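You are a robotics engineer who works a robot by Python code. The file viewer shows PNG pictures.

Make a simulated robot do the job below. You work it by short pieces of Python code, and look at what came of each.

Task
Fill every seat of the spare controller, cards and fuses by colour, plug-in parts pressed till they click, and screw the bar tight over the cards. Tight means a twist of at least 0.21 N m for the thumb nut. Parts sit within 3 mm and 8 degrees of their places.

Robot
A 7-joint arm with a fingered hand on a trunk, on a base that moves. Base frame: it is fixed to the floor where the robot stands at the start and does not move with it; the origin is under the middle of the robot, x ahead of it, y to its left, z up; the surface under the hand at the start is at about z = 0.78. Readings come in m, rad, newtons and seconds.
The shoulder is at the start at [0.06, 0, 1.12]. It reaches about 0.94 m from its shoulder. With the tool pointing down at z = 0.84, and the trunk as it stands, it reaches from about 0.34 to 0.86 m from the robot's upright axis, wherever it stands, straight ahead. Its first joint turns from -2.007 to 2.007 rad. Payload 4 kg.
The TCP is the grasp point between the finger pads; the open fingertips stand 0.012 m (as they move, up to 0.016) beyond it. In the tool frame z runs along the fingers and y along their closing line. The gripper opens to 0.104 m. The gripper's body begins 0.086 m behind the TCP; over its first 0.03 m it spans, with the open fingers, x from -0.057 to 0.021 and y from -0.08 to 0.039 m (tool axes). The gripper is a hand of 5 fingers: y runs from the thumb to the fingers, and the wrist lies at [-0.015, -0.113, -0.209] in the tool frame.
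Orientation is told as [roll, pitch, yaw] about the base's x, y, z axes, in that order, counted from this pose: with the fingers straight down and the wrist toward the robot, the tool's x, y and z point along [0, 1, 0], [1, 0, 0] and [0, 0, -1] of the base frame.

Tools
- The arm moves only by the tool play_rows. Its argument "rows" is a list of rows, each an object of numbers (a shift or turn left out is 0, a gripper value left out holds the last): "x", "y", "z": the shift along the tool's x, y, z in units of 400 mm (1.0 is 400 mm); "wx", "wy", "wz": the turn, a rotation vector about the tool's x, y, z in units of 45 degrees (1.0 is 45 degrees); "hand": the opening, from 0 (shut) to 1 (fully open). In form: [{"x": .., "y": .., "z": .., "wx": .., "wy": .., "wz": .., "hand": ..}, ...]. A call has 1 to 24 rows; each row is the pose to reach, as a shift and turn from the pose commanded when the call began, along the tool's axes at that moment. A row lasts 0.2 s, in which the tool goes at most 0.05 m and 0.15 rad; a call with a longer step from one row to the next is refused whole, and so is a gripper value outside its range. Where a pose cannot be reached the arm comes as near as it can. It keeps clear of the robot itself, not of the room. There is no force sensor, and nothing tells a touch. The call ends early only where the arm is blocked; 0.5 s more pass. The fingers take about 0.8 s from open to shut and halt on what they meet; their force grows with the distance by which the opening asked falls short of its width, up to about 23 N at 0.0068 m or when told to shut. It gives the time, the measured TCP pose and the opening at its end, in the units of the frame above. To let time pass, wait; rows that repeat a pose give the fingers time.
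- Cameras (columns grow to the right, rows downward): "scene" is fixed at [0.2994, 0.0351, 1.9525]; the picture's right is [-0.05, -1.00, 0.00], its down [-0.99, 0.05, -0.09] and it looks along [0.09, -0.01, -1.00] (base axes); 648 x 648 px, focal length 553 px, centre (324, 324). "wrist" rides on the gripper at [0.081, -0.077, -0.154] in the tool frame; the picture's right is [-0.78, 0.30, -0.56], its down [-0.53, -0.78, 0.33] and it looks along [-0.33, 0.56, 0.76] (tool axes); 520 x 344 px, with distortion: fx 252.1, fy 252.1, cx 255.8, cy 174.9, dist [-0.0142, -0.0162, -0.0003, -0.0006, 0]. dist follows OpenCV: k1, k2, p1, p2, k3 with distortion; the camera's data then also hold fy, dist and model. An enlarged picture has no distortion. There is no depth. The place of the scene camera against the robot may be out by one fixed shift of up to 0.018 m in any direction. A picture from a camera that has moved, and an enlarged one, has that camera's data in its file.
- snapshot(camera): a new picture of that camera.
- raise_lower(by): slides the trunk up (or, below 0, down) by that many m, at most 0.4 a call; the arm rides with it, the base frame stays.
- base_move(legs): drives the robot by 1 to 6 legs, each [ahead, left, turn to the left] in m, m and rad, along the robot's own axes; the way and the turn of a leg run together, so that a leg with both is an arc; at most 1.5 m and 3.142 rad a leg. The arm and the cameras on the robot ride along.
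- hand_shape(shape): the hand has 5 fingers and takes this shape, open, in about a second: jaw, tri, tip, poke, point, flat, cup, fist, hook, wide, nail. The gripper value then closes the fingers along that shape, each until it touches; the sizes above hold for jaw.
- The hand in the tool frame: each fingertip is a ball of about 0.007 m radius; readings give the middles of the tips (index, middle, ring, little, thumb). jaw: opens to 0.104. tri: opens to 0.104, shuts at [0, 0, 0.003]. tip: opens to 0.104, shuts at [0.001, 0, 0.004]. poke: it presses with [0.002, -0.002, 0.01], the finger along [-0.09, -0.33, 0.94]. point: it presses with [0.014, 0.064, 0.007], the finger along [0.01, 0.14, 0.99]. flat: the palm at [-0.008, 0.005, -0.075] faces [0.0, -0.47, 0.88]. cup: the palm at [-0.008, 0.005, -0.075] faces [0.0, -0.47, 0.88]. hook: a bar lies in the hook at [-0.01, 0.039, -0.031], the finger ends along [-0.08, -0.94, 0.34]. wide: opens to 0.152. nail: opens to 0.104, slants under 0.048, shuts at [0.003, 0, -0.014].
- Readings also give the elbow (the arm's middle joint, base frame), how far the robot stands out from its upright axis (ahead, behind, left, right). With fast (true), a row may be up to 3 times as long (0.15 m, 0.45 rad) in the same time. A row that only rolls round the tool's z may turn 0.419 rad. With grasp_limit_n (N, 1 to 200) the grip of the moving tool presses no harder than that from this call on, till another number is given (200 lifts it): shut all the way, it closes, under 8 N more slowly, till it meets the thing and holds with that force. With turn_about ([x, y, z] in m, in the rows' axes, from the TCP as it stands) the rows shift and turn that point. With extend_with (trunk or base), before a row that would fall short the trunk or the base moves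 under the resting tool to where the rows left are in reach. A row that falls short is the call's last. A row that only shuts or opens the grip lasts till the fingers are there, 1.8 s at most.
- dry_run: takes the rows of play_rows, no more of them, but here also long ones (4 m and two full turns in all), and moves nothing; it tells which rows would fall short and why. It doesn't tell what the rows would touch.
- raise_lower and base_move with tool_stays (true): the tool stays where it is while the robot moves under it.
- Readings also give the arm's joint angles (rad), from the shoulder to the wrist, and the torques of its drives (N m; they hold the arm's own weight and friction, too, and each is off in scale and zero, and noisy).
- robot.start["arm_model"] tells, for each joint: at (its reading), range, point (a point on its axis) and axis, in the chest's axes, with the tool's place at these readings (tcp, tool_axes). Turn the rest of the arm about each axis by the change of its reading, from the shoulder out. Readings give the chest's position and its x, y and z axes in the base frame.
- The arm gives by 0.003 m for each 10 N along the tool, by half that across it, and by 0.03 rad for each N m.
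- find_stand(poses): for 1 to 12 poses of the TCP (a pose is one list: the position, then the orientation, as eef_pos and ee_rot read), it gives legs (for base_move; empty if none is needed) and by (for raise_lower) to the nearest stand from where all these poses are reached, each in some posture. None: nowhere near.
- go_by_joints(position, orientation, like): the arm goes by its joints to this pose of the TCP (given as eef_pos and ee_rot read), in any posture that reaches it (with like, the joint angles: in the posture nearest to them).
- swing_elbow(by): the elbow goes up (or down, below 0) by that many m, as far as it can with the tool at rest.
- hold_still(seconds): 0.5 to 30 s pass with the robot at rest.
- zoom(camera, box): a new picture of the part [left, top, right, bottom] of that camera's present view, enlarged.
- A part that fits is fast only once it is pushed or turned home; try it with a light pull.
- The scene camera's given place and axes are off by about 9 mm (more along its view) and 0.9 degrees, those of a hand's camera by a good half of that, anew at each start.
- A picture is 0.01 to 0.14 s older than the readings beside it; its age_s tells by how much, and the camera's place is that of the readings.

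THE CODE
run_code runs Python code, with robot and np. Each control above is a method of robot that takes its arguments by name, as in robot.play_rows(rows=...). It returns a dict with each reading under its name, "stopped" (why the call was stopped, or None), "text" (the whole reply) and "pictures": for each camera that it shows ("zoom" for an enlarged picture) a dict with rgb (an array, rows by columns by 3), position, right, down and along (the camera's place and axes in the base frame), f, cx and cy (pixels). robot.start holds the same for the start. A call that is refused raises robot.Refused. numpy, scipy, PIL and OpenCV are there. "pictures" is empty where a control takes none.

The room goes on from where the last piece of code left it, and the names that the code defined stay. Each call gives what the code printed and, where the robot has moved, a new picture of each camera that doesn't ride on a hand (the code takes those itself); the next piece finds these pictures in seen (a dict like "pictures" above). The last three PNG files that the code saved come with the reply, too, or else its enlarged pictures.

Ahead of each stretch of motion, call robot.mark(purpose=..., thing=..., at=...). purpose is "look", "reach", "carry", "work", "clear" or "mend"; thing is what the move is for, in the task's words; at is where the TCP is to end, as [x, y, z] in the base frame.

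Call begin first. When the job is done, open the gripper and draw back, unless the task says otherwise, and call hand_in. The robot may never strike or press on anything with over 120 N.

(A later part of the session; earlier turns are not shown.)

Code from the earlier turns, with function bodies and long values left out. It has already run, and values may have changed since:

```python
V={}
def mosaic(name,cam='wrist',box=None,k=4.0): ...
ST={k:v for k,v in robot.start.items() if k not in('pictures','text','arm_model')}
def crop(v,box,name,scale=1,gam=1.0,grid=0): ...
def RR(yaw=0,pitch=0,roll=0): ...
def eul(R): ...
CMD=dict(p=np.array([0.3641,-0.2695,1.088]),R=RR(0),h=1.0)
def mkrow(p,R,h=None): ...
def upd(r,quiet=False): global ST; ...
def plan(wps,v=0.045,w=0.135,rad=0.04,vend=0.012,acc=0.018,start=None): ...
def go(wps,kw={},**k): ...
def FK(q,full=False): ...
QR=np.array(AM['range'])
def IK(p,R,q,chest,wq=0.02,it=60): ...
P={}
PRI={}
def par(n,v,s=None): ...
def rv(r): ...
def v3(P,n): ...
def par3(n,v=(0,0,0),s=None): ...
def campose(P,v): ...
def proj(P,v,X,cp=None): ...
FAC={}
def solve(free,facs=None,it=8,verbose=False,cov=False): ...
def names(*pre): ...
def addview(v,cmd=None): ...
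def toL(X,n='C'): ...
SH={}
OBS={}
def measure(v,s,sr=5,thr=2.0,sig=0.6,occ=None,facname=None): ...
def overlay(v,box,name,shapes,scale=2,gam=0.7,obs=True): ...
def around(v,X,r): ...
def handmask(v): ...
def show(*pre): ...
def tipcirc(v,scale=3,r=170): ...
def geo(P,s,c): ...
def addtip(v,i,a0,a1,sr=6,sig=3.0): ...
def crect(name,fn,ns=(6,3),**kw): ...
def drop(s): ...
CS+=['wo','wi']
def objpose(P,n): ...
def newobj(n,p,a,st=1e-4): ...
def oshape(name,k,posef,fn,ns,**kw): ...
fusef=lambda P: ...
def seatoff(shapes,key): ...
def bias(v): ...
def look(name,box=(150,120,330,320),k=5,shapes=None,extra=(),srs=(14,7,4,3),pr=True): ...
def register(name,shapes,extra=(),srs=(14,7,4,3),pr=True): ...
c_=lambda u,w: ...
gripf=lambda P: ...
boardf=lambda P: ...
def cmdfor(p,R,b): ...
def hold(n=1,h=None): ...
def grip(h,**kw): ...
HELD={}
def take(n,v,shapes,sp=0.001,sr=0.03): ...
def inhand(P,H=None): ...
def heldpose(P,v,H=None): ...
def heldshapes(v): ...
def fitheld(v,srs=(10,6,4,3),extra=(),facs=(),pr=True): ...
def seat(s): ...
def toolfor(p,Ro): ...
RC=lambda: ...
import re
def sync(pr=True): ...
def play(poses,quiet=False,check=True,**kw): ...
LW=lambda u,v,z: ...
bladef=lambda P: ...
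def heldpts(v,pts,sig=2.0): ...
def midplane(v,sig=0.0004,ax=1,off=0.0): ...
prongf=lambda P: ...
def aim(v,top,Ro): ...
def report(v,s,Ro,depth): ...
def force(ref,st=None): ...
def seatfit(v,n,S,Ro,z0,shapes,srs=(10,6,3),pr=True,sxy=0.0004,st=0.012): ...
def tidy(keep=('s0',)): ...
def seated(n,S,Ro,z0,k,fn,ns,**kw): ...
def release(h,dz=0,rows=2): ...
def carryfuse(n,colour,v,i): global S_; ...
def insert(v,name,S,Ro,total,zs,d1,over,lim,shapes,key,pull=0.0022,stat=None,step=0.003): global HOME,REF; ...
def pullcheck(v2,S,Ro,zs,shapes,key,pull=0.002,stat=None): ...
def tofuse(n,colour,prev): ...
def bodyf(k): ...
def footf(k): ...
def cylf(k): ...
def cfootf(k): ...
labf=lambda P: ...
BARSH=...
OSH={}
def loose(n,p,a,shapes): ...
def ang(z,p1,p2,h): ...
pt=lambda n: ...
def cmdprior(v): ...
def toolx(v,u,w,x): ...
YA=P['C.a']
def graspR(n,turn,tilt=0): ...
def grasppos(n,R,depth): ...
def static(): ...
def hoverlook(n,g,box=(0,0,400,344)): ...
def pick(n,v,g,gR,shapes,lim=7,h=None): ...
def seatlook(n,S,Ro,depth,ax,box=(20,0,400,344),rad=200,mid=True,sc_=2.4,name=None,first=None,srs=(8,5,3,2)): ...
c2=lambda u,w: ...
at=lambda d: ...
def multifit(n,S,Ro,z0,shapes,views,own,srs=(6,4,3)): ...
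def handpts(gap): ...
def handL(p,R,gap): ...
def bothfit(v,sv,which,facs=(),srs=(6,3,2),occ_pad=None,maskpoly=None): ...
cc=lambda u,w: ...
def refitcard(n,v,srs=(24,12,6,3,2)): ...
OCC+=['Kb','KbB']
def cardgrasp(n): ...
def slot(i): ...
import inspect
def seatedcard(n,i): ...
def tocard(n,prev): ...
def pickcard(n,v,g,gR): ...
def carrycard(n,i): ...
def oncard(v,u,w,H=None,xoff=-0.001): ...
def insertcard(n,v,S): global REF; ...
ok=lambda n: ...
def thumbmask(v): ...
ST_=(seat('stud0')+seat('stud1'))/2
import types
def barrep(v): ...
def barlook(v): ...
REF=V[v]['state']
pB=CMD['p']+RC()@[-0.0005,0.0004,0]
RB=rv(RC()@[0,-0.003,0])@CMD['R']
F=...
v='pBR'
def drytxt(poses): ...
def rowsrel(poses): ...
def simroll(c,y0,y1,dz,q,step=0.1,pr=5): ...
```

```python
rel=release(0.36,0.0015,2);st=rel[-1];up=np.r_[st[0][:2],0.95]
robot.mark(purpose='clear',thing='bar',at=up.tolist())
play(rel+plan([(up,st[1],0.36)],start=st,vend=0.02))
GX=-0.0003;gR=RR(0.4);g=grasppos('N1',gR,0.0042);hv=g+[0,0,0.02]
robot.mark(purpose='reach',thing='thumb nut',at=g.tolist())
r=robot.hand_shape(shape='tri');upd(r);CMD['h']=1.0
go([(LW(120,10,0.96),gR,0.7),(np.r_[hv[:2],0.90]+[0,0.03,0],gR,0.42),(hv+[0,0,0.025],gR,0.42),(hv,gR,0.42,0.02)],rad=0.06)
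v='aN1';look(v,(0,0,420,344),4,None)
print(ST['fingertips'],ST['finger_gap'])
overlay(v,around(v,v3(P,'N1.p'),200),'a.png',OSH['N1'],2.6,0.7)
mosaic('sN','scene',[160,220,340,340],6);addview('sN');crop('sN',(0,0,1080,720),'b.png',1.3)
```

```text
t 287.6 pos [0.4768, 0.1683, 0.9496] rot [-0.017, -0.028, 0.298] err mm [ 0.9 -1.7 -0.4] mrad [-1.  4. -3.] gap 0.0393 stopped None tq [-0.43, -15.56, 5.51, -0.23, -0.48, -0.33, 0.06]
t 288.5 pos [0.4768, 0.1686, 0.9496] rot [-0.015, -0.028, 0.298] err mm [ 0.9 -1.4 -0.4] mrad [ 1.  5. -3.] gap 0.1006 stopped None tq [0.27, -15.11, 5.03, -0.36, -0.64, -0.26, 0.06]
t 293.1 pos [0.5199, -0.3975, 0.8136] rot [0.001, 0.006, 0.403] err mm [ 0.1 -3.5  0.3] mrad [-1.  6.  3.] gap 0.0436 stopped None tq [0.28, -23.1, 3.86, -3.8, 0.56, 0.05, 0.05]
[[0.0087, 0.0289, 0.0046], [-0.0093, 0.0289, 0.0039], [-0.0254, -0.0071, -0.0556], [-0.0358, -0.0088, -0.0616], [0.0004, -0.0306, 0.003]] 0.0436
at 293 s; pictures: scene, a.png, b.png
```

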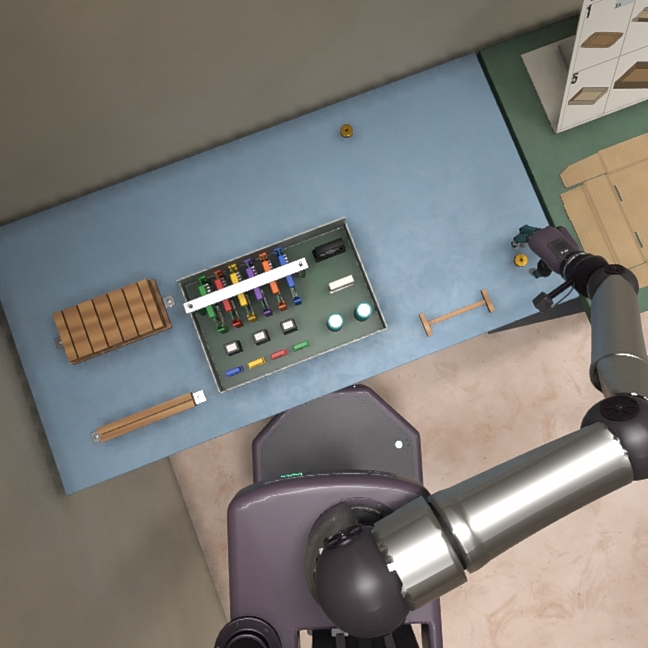

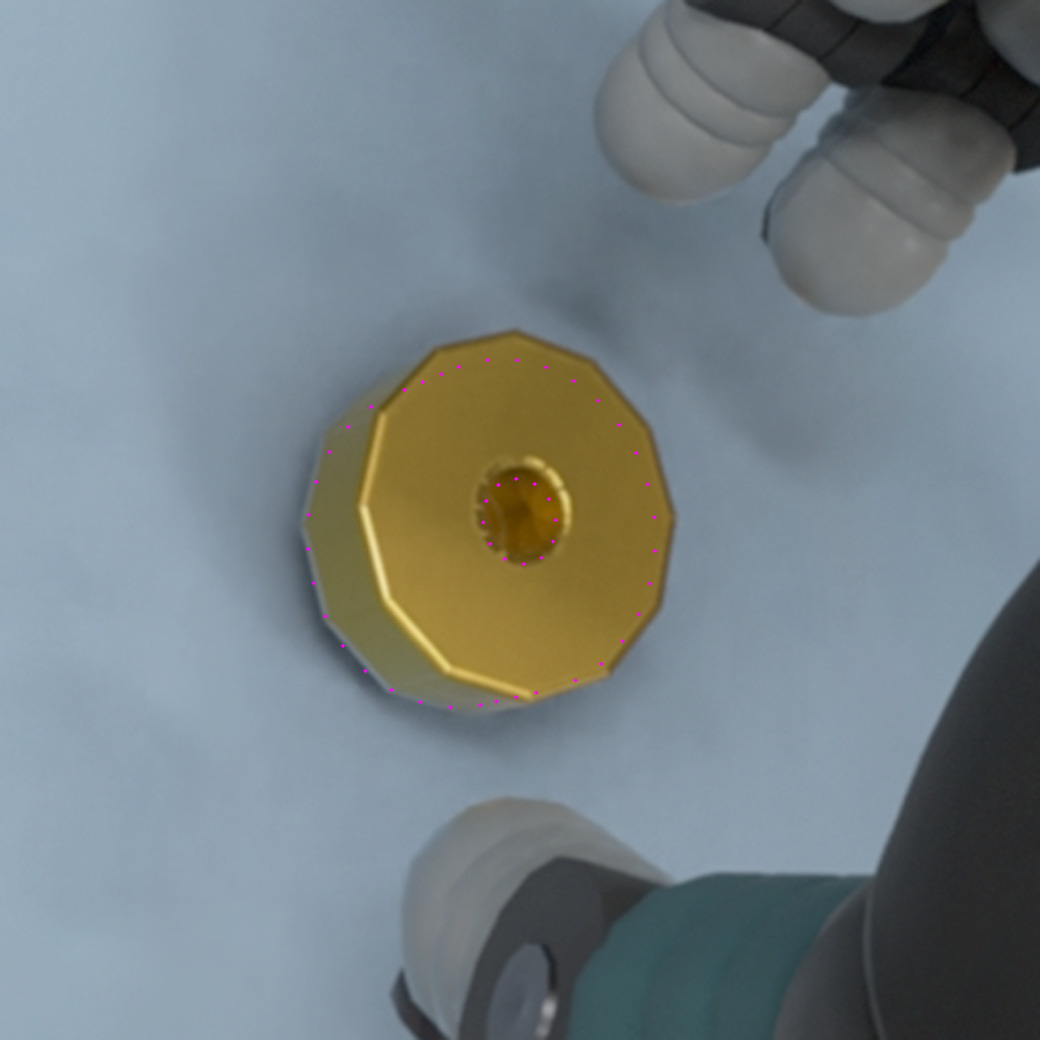

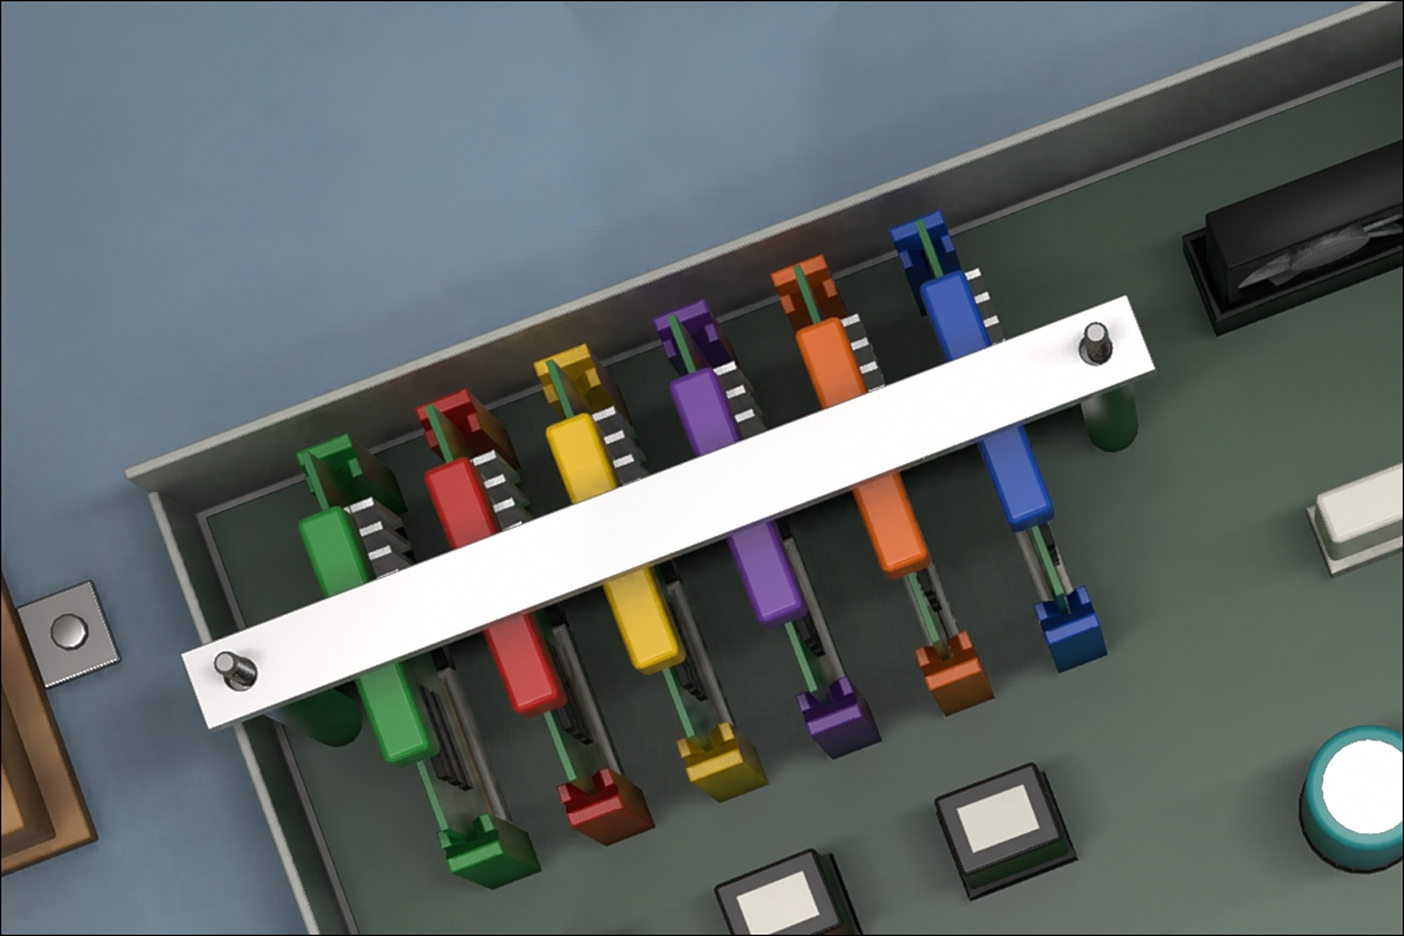

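```python
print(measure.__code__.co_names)
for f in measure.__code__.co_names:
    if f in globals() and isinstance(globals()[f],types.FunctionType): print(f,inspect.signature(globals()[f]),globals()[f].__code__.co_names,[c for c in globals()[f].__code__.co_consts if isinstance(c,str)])
b=around(v,v3(P,'N1.p'),200);b=[int(x) for x in b]
topv=np.array([(515,331),(596,360),(651,428),(676,520),(660,607),(607,673),(530,699),(450,670),(387,601),(363,509),(381,412),(436,350)])/2.6+b[:2]
botv={10:(327,437),9:(302,526),8:(325,617),7:(388,688)}
from scipy.optimize import least_squares
for zt in(0.792,0.794,0.796):
    def res(x):
        a=x[3]-np.arange(12)*np.pi/6;X=np.c_[x[0]+x[2]*np.cos(a),x[1]+x[2]*np.sin(a),np.full(12,zt)]
        r=(proj(P,v,X)-topv).ravel();Xb=X[list(botv)]-[0,0,x[4]]
        return np.r_[r,(proj(P,v,Xb)-(np.array(list(botv.values()))/2.6+b[:2])).ravel()]
    s=min((least_squares(res,[0.52,-0.394,0.013,a0,0.012]) for a0 in(0,1,2,3,4,5)),key=lambda s:s.cost);print(zt,s.x*[1,1,1000,1,1000],np.abs(s.fun).mean())
mosaic('sN1','scene',[500,240,540,280],6);addview('sN1');overlay('sN1',(0,0,240,240),'b.png',OSH['N1'],4,0.9)
print(bias(v))
```

```text
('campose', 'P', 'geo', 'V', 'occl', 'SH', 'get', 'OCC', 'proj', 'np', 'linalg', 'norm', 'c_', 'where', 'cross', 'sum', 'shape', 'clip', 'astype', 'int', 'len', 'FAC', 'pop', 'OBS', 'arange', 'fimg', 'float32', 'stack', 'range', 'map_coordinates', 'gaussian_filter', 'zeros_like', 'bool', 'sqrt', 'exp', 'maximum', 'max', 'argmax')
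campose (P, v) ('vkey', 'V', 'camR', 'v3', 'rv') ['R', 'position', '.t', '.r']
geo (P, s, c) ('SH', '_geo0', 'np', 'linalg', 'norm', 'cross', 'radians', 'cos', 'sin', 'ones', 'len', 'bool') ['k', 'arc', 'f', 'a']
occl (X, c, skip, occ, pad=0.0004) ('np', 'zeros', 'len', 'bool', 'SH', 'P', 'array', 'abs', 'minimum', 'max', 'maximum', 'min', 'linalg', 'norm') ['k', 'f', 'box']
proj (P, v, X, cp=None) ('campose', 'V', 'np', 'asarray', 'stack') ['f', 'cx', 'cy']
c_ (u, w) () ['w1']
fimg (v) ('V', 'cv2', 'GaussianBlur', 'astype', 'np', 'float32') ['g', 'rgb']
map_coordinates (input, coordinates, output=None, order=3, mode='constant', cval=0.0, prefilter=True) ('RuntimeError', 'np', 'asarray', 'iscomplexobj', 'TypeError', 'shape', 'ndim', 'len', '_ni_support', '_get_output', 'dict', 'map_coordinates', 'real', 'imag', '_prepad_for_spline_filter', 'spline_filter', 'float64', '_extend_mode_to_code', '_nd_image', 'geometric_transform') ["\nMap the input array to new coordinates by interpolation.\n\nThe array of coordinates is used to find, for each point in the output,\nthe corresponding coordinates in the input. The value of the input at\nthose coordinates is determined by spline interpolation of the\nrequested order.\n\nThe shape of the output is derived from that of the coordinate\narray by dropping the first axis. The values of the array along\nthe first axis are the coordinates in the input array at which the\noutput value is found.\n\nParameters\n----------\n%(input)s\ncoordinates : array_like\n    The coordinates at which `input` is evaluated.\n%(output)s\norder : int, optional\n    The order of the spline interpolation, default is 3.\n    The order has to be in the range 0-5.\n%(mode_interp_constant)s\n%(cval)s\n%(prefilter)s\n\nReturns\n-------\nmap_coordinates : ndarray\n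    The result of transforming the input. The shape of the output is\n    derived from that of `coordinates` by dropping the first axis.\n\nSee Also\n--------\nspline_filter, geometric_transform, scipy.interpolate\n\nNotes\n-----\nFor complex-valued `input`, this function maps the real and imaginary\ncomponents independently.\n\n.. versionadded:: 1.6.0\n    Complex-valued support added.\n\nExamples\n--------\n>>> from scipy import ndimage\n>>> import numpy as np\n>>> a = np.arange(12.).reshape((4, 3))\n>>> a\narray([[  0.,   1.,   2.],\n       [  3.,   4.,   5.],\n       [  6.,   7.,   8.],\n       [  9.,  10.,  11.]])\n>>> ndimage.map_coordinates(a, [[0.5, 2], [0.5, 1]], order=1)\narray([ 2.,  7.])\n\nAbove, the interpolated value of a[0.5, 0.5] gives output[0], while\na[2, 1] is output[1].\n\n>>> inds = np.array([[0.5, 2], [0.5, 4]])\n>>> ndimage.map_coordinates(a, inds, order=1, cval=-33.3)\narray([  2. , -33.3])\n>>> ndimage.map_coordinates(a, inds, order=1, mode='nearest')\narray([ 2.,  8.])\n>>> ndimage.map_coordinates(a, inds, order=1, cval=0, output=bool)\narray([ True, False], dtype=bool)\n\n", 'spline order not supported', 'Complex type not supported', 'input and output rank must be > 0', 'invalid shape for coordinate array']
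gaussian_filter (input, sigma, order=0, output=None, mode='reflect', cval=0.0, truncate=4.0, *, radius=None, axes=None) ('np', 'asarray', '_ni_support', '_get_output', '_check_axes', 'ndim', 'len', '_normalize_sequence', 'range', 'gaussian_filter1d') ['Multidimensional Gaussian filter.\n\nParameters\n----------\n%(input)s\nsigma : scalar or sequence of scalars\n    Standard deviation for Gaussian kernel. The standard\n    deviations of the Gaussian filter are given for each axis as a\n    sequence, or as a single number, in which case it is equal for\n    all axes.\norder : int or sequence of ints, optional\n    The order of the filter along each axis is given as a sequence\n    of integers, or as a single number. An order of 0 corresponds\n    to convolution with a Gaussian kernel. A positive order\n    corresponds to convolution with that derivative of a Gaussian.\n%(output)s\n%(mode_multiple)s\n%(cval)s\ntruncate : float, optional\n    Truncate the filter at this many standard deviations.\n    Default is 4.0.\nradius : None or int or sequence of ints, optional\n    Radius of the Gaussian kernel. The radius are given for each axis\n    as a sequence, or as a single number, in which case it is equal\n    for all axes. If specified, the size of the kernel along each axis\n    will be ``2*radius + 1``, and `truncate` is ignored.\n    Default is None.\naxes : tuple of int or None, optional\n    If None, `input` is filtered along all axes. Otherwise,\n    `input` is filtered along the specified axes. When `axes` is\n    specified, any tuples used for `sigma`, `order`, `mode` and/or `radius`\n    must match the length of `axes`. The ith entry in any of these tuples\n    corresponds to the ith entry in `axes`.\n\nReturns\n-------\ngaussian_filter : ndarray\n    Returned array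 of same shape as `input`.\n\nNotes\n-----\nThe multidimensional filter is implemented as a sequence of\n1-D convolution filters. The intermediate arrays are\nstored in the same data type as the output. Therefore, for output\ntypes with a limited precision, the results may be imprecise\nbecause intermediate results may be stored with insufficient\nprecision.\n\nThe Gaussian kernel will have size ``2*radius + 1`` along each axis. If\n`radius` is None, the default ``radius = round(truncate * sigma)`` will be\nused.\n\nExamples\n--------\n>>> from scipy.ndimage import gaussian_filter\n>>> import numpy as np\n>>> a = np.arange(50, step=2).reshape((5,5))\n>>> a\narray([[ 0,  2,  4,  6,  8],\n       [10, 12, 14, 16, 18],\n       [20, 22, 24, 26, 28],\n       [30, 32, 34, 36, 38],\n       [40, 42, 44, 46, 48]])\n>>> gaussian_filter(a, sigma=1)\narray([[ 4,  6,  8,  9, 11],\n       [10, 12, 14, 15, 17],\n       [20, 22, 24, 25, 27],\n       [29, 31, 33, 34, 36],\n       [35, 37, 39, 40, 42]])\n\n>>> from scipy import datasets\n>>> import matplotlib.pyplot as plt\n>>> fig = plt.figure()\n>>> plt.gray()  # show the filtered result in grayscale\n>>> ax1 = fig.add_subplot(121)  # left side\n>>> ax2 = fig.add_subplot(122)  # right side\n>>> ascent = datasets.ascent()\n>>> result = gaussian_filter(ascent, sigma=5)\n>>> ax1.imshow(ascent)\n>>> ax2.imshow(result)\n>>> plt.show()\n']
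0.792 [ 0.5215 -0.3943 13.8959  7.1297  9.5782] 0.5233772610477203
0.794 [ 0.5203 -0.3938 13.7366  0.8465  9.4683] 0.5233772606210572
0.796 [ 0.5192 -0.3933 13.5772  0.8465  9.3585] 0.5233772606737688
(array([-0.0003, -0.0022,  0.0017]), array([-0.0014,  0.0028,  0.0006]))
at 293 s; pictures: b.png
```

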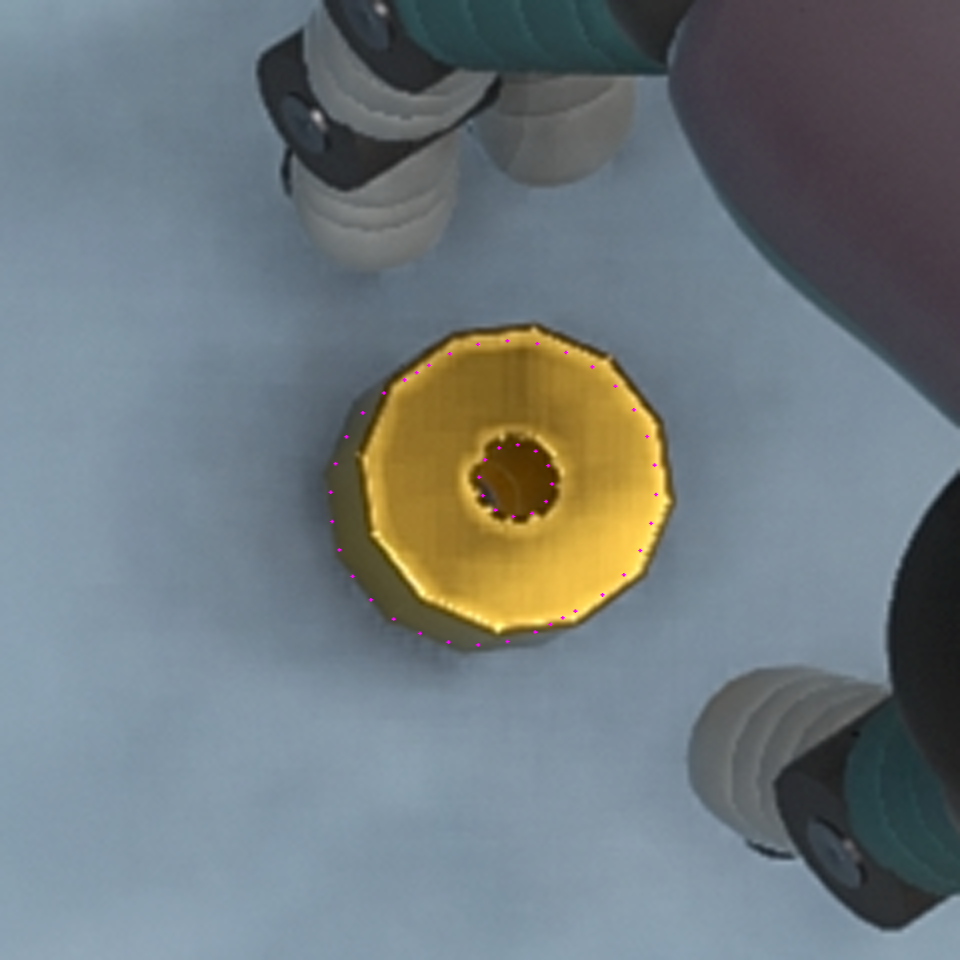

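```python
c=campose(P,v);print([np.shape(x) for x in c])
out=geo(P,'N1',c[0]);print([(np.shape(x),np.asarray(x).dtype) for x in out]);print(out[0][:3],out[1][:3],out[2][:40] if len(out)>2 else '')
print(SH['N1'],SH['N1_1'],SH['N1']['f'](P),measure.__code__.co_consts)
```

```text
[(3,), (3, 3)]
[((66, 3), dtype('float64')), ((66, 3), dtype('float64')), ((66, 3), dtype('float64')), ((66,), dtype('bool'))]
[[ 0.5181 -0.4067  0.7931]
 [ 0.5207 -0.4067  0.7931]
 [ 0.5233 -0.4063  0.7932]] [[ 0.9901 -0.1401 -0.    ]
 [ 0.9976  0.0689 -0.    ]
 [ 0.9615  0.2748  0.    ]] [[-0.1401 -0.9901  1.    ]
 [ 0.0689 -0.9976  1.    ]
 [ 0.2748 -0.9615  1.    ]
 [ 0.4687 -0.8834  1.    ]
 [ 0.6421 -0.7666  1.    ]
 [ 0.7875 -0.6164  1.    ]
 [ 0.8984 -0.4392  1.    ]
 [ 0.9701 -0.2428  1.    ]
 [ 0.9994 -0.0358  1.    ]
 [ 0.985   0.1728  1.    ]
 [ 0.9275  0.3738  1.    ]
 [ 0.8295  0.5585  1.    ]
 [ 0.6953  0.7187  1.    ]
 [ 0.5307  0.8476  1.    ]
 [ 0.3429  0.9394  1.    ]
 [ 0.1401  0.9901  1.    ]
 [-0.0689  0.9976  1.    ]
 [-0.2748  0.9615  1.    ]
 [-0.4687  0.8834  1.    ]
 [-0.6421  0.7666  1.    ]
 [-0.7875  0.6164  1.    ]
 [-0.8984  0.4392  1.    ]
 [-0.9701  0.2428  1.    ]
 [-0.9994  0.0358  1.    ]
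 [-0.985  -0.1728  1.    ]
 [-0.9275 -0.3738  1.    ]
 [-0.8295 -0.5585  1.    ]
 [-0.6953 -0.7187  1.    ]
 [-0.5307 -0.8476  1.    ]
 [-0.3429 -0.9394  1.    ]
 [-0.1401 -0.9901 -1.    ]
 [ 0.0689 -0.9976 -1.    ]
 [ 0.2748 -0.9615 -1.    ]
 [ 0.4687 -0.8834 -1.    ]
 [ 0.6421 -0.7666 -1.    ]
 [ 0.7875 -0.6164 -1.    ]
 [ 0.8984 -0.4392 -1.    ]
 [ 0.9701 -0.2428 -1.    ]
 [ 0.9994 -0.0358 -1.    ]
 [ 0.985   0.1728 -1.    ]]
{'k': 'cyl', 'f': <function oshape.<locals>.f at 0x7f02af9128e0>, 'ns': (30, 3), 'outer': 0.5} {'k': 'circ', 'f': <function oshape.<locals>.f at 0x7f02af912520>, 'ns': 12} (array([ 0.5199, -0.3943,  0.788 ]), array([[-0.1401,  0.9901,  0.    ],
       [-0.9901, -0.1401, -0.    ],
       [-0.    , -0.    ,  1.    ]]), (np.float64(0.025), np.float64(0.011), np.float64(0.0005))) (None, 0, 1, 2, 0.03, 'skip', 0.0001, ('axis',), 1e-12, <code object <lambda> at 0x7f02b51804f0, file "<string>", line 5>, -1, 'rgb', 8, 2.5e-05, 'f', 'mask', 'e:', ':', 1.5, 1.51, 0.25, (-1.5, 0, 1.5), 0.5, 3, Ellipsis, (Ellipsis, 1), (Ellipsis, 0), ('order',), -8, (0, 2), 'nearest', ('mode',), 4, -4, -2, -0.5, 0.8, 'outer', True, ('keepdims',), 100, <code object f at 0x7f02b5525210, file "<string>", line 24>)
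at 293 s; pictures: none, as the robot has not moved
```

```python
_geo1=geo
def geo(P,s,c):
    d=SH[s]
    if d['k']!='poly': return _geo1(P,s,c)
    o,R,dim=d['f'](P);rc=dim[0]/2;h=dim[1];ap=rc*np.cos(np.pi/12);sl=2*rc*np.sin(np.pi/12)
    a=(np.arange(12)+0.5)*np.pi/6;n=np.c_[np.cos(a),np.sin(a),0*a];t=np.c_[-np.sin(a),np.cos(a),0*a];cl=R.T@(c-o);vis=(n@cl-ap)>0
    X=[];T=[];N=[];ok_=[];ez=np.array([0,0,1.])
    for i in range(12):
        for f in(-0.27,0,0.27):
            ins=0.00015
            X.append(n[i]*(ap-ins)+t[i]*sl*f+ez*(h/2-ins));T.append(t[i]);N.append(n[i]+ez);ok_.append((not vis[i]) or d.get('crease',True))
            X.append(n[i]*(ap-ins)+t[i]*sl*f-ez*(h/2-ins));T.append(t[i]);N.append(n[i]-ez);ok_.append(bool(vis[i]))
        vx=n[i]*ap+t[i]*sl/2
        for f in(-0.25,0.25): X.append(vx*(1-0.00005/rc)+ez*h*f);T.append(ez);N.append(vx/rc);ok_.append(vis[i]!=vis[(i+1)%12])
    return np.array(X)@R.T+o,np.array(T)@R.T,np.array(N)@R.T,np.array(ok_)
par('d.nut.C',0.0275,0.002);par('d.nut.H',0.010,0.002);P['d.nut.hD']=0.0068;PRI['d.nut.hD']=(0.0068,0.001)
nutf=lambda P:([0,0,-P['d.nut.H']/2],(P['d.nut.C'],P['d.nut.H'],0.0003))
NUTSH=[('poly',nutf,0,{}),('circ',lambda P:([0,0,0],(P['d.nut.hD'],)),12,{})]
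for n in('N1','N2'):
    for k in list(FAC):
        if re.search(r':%s(_\d)?$'%n,k): FAC.pop(k)
    oshape(n,'poly',(lambda n:lambda P:objpose(P,n))(n),nutf,0);oshape(n+'_1','circ',(lambda n:lambda P:objpose(P,n))(n),NUTSH[1][1],12)
P['N1.a']=0.8465+np.pi/2-2*np.pi/3;PRI['N1.a']=(P['N1.a'],0.3);P['N1.p0'],P['N1.p1'],P['N1.p2']=0.5203,-0.3938,0.794;PRI['N1.p2']=(0.794,0.0003)
for sr in(8,5,3,2):
    cnt=[measure(v_,s,sr,occ=[]) for v_ in('aN1','sN1') for s in OSH['N1']]
    fk=[k for k in FAC if re.search(r':N1(_\d)?$',k)]+['pose:aN1']
    sd=solve(names('N1.')+['d.nut.C','d.nut.H','d.nut.hD']+names('aN1.'),fk,it=6,cov=True)
print(cnt,v3(P,'N1.p'),P['N1.a'],[round(P[k]*1000,2) for k in['d.nut.C','d.nut.H','d.nut.hD']],bias('aN1'))
for k in fk:
    if k in OBS: r=FAC[k][0](P)*OBS[k][3];print(k,len(r),np.median(np.abs(r)).round(2))
overlay(v,around(v,v3(P,'N1.p'),110),'a.png',OSH['N1'],4,0.7);overlay('sN1',(40,40,200,200),'b.png',OSH['N1'],5,0.9)
```

```text
[55, 12, 56, 12] [ 0.5198 -0.394   0.7943] 0.32370317444634233 [np.float64(27.47), np.float64(9.8), np.float64(7.16)] (array([ 0.0012, -0.0032, -0.0016]), array([-0.0013,  0.0048,  0.0004]))
e:aN1:N1 55 0.24
e:aN1:N1_1 12 1.33
e:sN1:N1 56 0.32
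e:sN1:N1_1 12 0.32
at 293 s; pictures: a.png, b.png
```

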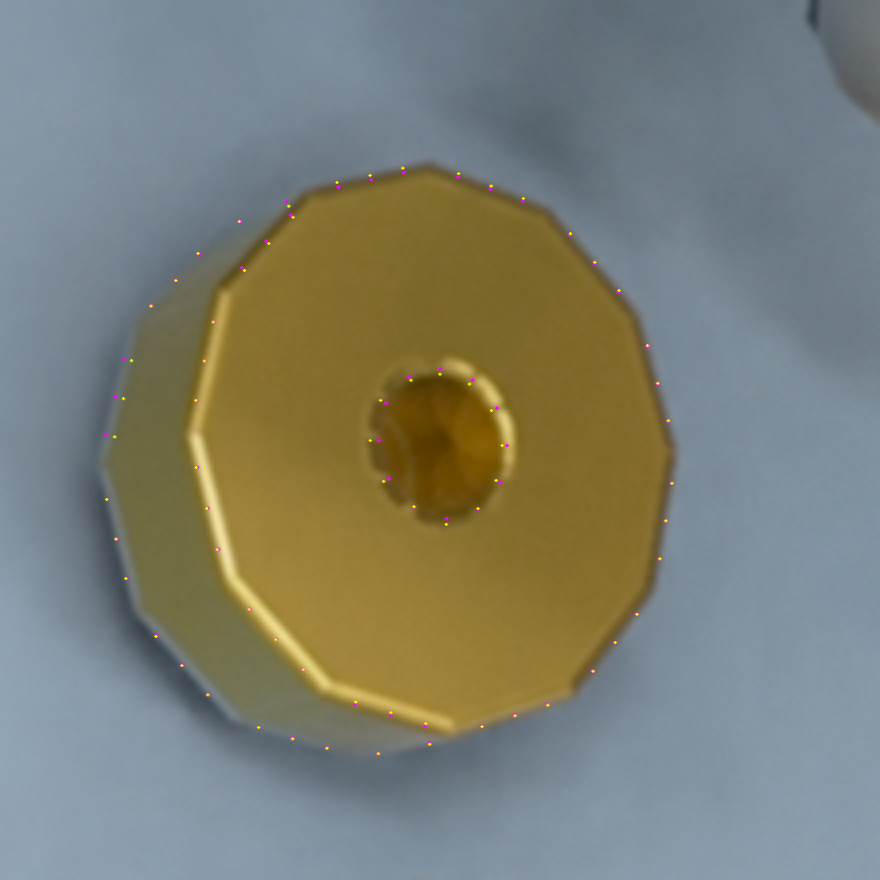

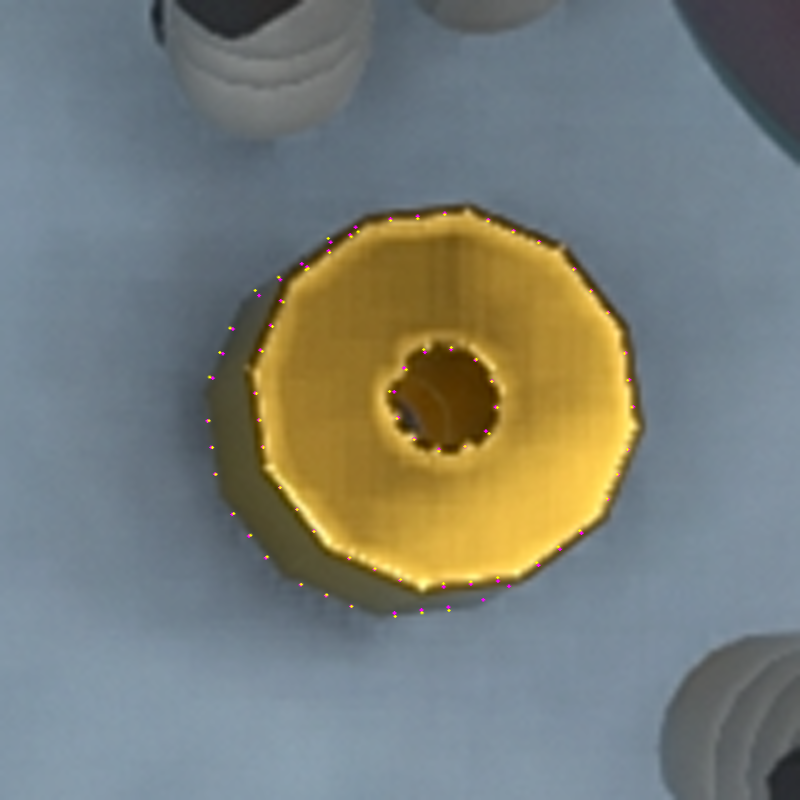

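```python
P['d.nut.C']=0.0279;P['d.nut.H']=0.010;P['d.nut.hD']=0.0072;P['N1.p2']=0.794
for sr in(4,3,2):
    measure('aN1','N1',sr,occ=[]);measure('sN1','N1_1',sr,occ=[])
    sd=solve(['N1.p0','N1.p1','N1.a']+names('aN1.'),['e:aN1:N1','e:sN1:N1_1','pose:aN1'],it=6,cov=True)
print(v3(P,'N1.p'),P['N1.a'],bias('aN1'))
gR=RR(P['N1.a']+np.pi/12);g=grasppos('N1',gR,0.0042)-gR@[0,0.0003,0]
r=pick('N1','aN1',g,gR,NUTSH[:1],8);print(ST['finger_gap'])
for s in OSH['N1']:
    if s in OCC: OCC.remove(s)
v='gN1';look(v,(150,120,330,320),5,None);hs=fitheld(v,srs=(12,7,4,3))
o,R=heldpose(P,v);overlay(v,around(v,o,200),'b.png',hs,2.6,0.7)
```

```text
[ 0.5199 -0.3942  0.794 ] 0.32867531023381386 (array([ 0.    , -0.0029,  0.0002]), array([-0.0007,  0.0032,  0.0006]))
t 294.0 pos [0.519, -0.3923, 0.7949] rot [0.0, -0.002, 0.589] err mm [-0.4 -1.1  1.3] mrad [ 0.  2. -1.] gap 0.0436 stopped None tq [-0.84, -22.88, 3.47, -4.51, 0.58, 0.25, 0.03]
t 295.6 pos [0.519, -0.392, 0.7945] rot [0.0, -0.002, 0.589] err mm [-0.4 -0.8  0.9] mrad [ 0.  2. -1.] gap 0.0177 stopped None tq [0.0, -23.34, 3.26, -4.0, 0.64, 0.2, 0.08]
tips [0.0095, 0.0129, 0.0039] [-0.0086, 0.0147, 0.0041] [0.0011, -0.0209, 0.0027]
0.0177
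held n 27 med|r| 0.80 in 0.56 p [-0.49 -0.33 -0.15] r [76. 11. 86.] sd [0.26 0.29 0.56] [10.  6. 16.]
at 296 s; pictures: scene, b.png
```

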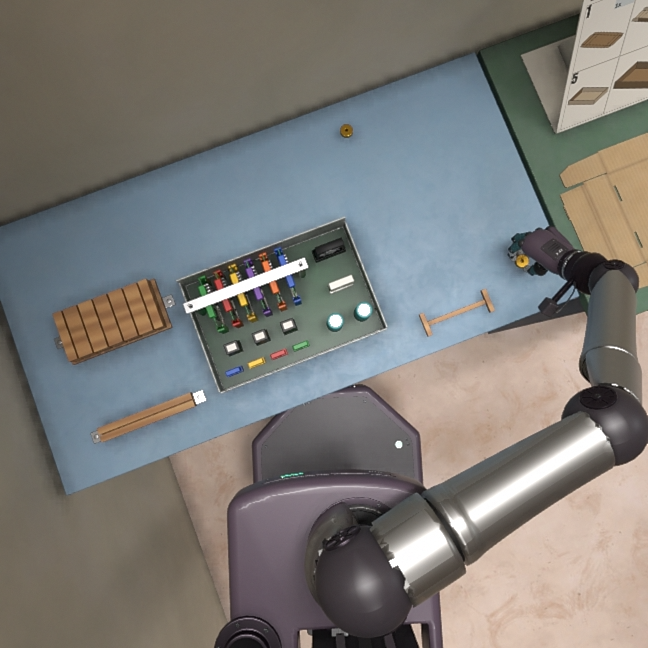

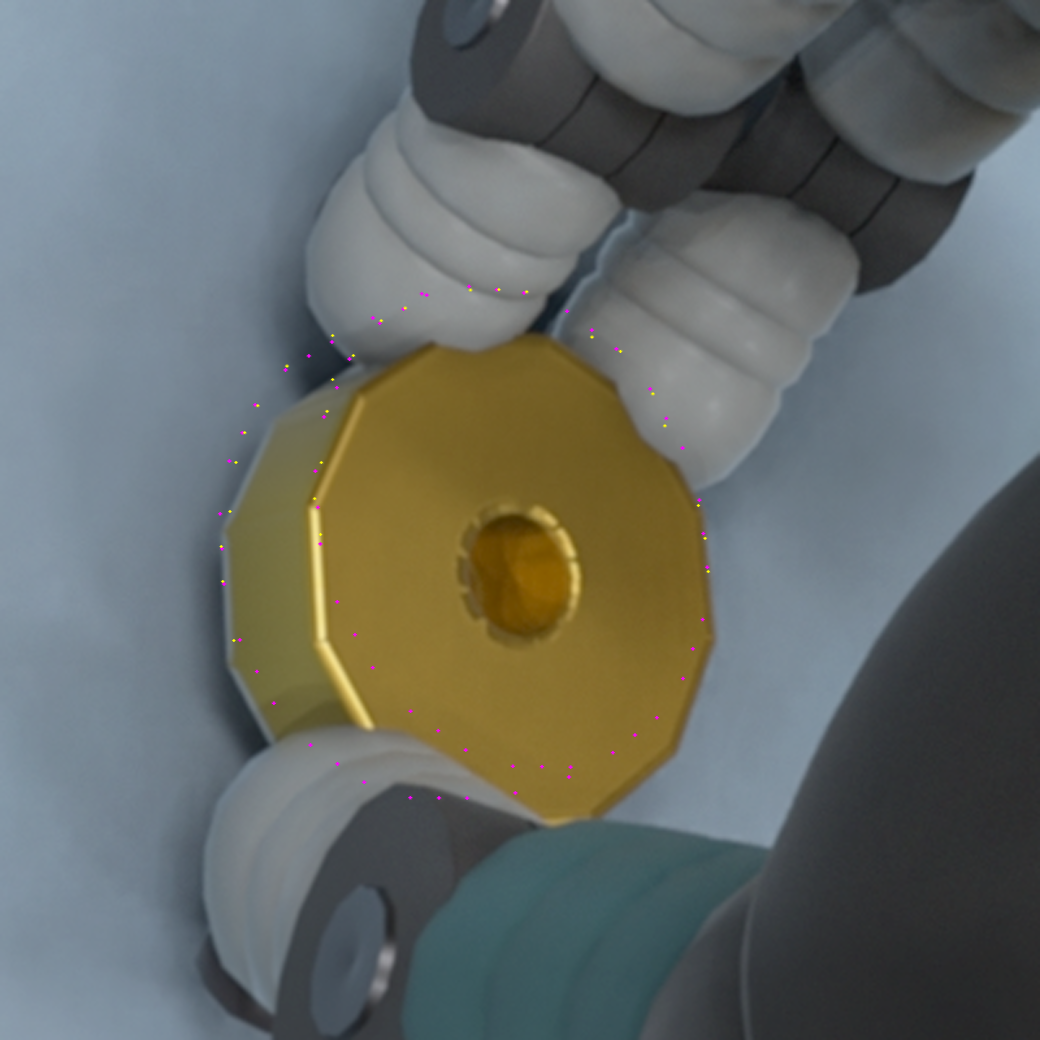

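```python
def tipcentre():
    t=np.array(ST['fingertips'])[[0,1,4],:2]
    s=least_squares(lambda x:np.linalg.norm(t-x[:2],axis=1)-x[2]-np.array([0,0,-0.0003]),[0,0,0.018]);return s.x
def nutfit(v,init=True,srs=(10,6,4,3),st=0.03):
    k=HELD['k']
    if init:
        c=tipcentre();print('tipcentre',(c*1000).round(2));par3(k+'.p',[c[0],c[1],P[k+'.p2']],0.0015);par3(k+'.r',(0,0,0),st);PRI[k+'.r2']=(0,0.15)
    return fitheld(v,srs=srs)
for k in list(FAC):
    if k.startswith('e:gN1:'): FAC.pop(k)
P['N1h.p2']=0.0;hs=nutfit(v)
o,R=heldpose(P,v);overlay(v,around(v,o,150),'b.png',hs,3.3,0.7)
```

```text
tipcentre [-1.18 -2.56 18.78]
held n 38 med|r| 0.29 in 0.82 p [-1.87 -2.91  0.29] r [-23.  24.  36.] sd [0.14 0.14 0.3 ] [ 6.  4. 12.]
at 296 s; pictures: b.png
```

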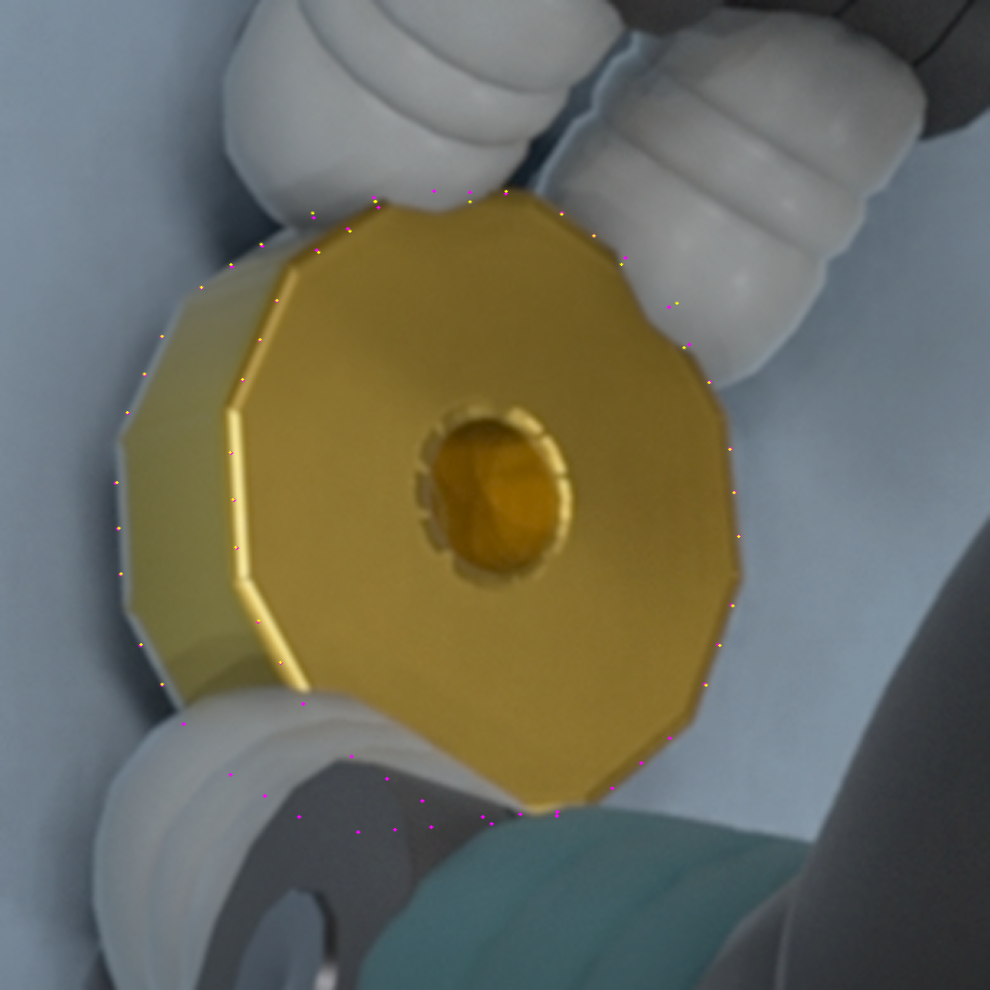

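```python
# the bar on its posts, as a landmark
newobj('BZ',np.r_[ST_[:2],0.9011],YA);PRI['BZ.p2']=(0.9011,0.0002)
oshape('BZ','box',lambda P:objpose(P,'BZ'),BARSH[0][1],(30,5,1))
for sr in(8,4,3):
    measure('sN','BZ',sr,occ=[]);solve(names('BZ.'),['e:sN:BZ'],it=5)
print((toL(v3(P,'BZ.p'))-toL(ST_))*1000,P['BZ.a']-YA)
oshape('BZo','box',lambda P:objpose(P,'BZ'),lambda P:([0,0,-0.0033],(0.2436,0.0194,0.0054)),(1,1,1));OCC.append('BZo');SH['BZ']['skip']=['BZo']
def nutRo(Y): return RR(Y)@HELD['R']
SS=seat('stud1');pT,RT=toolfor(SS+[0,0,0.0185],nutRo(2.0));print(pT,eul(RT))
robot.mark(purpose='carry',thing='thumb nut',at=(pT-[0,0,0.007]).tolist())
pS=CMD['p'].copy()
go([(pS+[0,0,0.015],None,0,0.012),(pS+[0,0.01,0.13],RR(0.75),0),(np.r_[pT[:2],0.975],RT,0),(pT,RT,0,0.015)],rad=0.05)
def nutstatic(): return [s for s in CS if s not in('stud0','stud1')]+['BZ']
v='hN1';look(v,(0,0,420,344),4,nutstatic());hs=nutfit(v);report(v,SS,nutRo(2.0),0.014)
overlay(v,(0,0,1680,1376),'a.png',nutstatic()+['stud1'],0.8)
o,R=heldpose(P,v);overlay(v,around(v,o,150),'b.png',hs+['stud1'],3.3,0.7)
```

```text
[ -0.8145   0.0567 -17.4768] 0.0012425446093163872
[0.5072 0.0675 0.9371] [-0.0238  0.0232  2.0353]
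t 300.3 pos [0.5084, 0.0689, 0.938] rot [-0.019, 0.023, 2.031] err mm [1.2 1.4 0.9] mrad [-2.  4. -4.] gap 0.0175 stopped None tq [0.61, -19.83, 5.03, -2.79, 0.62, 0.45, 0.01]
hN1 n 289 med|r| 0.37 in 0.90 true-cmd mm [1.16 1.34 0.49] mrad [-0.7  7.3 -3.1] sd [0.13 0.15 0.08]
tipcentre [-3.72 -2.22 18.29]
held n 34 med|r| 0.37 in 0.76 p [-4.08 -1.19  3.11] r [ -6. 109.  52.] sd [0.24 0.25 0.5 ] [ 8.  5. 17.]
top-seat [-2.87  3.51 16.15] rot(u,v,z) mrad [-89. -25. -21.] foot [-2.53  2.27  2.21]
at 300 s; pictures: scene, a.png, b.png
```

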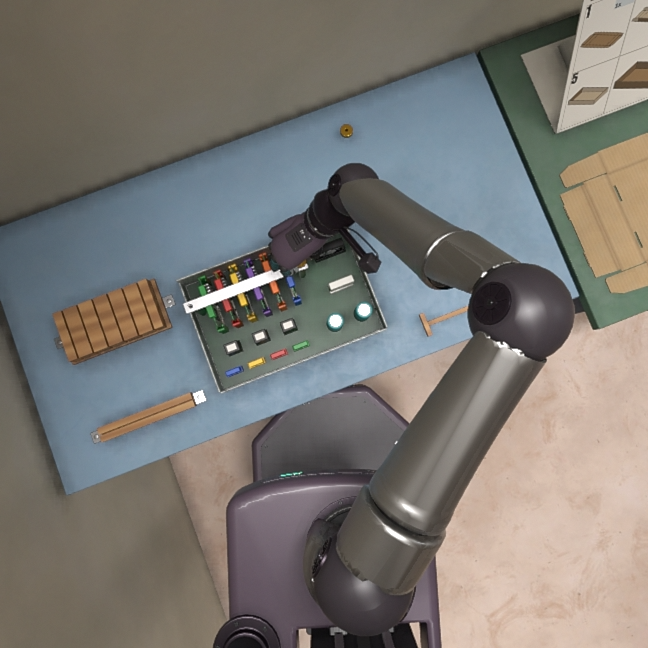

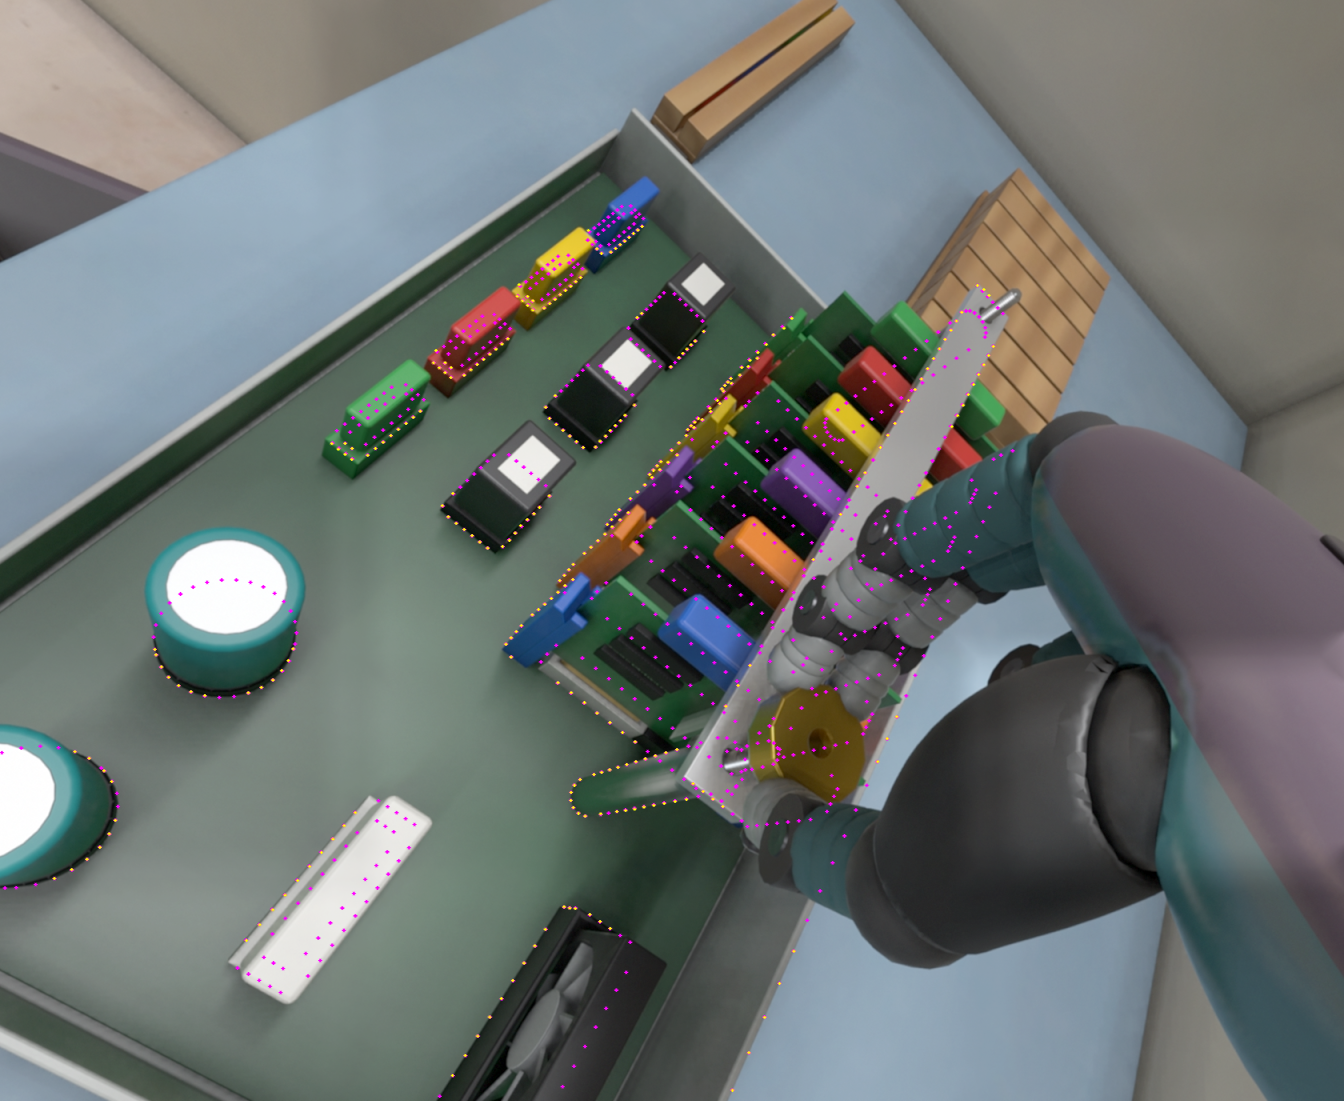

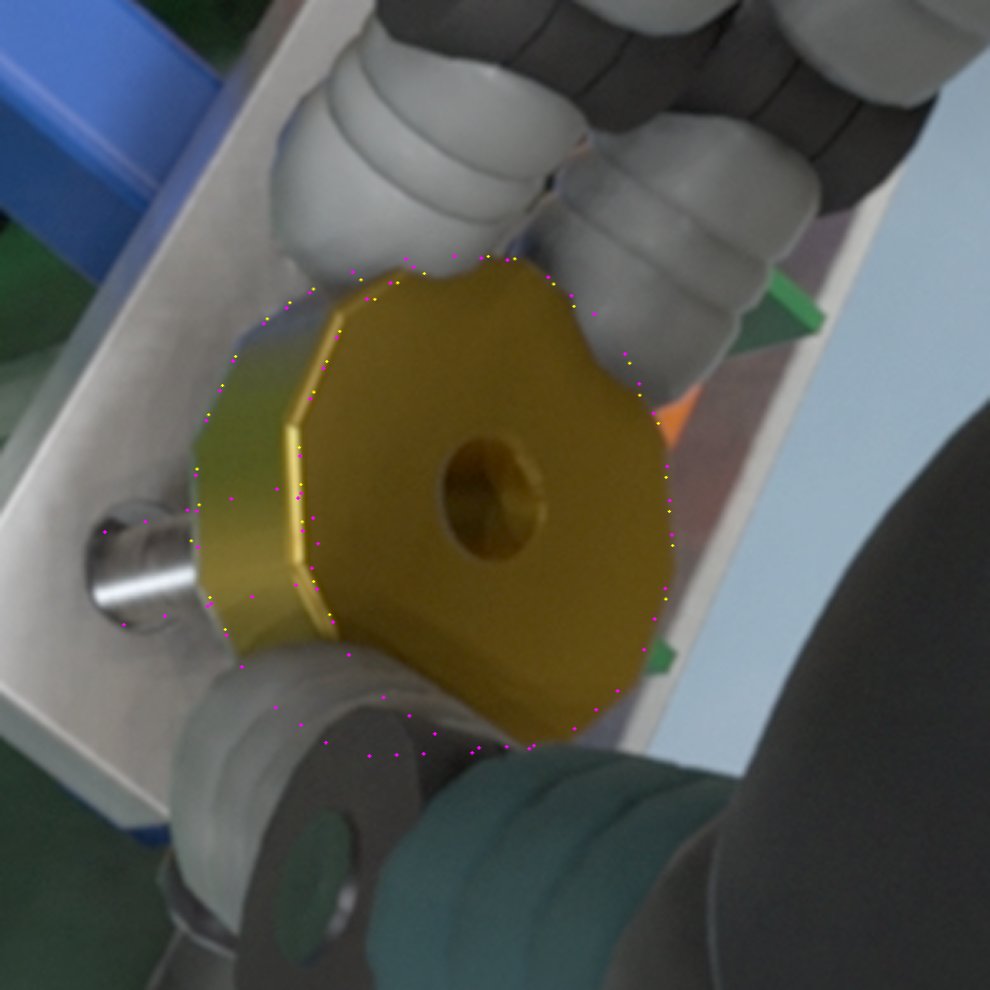

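```python
print(ST['fingertips'],V['gN1']['state']['fingertips'])
v='h2N1';look(v,(200,195,300,285),6,None)
for k in names('hN1.'): P[k.replace('hN1.','h2N1.')]=P[k]
for a_ in'01': PRI['N1h.r'+a_]=(0,0.3)
PRI['N1h.p2']=(0.001,0.004)
hs=fitheld(v,srs=(14,8,5,3));report(v,SS,nutRo(2.0),0.014)
o,R=heldpose(P,v);overlay(v,(60,40,560,520),'b.png',hs,2.2,0.6)
mosaic('shN1','scene',[275,240,325,290],6);addview('shN1');overlay('shN1',(60,60,240,240),'a.png',hs,5,0.7)
```

```text
[[0.0079, 0.0119, 0.0043], [-0.0096, 0.0151, 0.0051], [-0.0263, -0.0051, -0.0662], [-0.0367, -0.006, -0.0703], [0.0009, -0.0196, 0.0029]] [[0.0095, 0.0129, 0.0039], [-0.0086, 0.0147, 0.0041], [-0.0256, -0.0069, -0.0583], [-0.0361, -0.0078, -0.0637], [0.0011, -0.0209, 0.0027]]
held n 33 med|r| 0.52 in 0.79 p [-4.55 -0.78  4.2 ] r [-25. 111.  30.] sd [0.17 0.17 0.36] [ 7.  4. 12.]
top-seat [-3.33  3.94 15.07] rot(u,v,z) mrad [-94.  -7.   2.] foot [-3.23  2.63  1.13]
at 300 s; pictures: b.png, a.png
```

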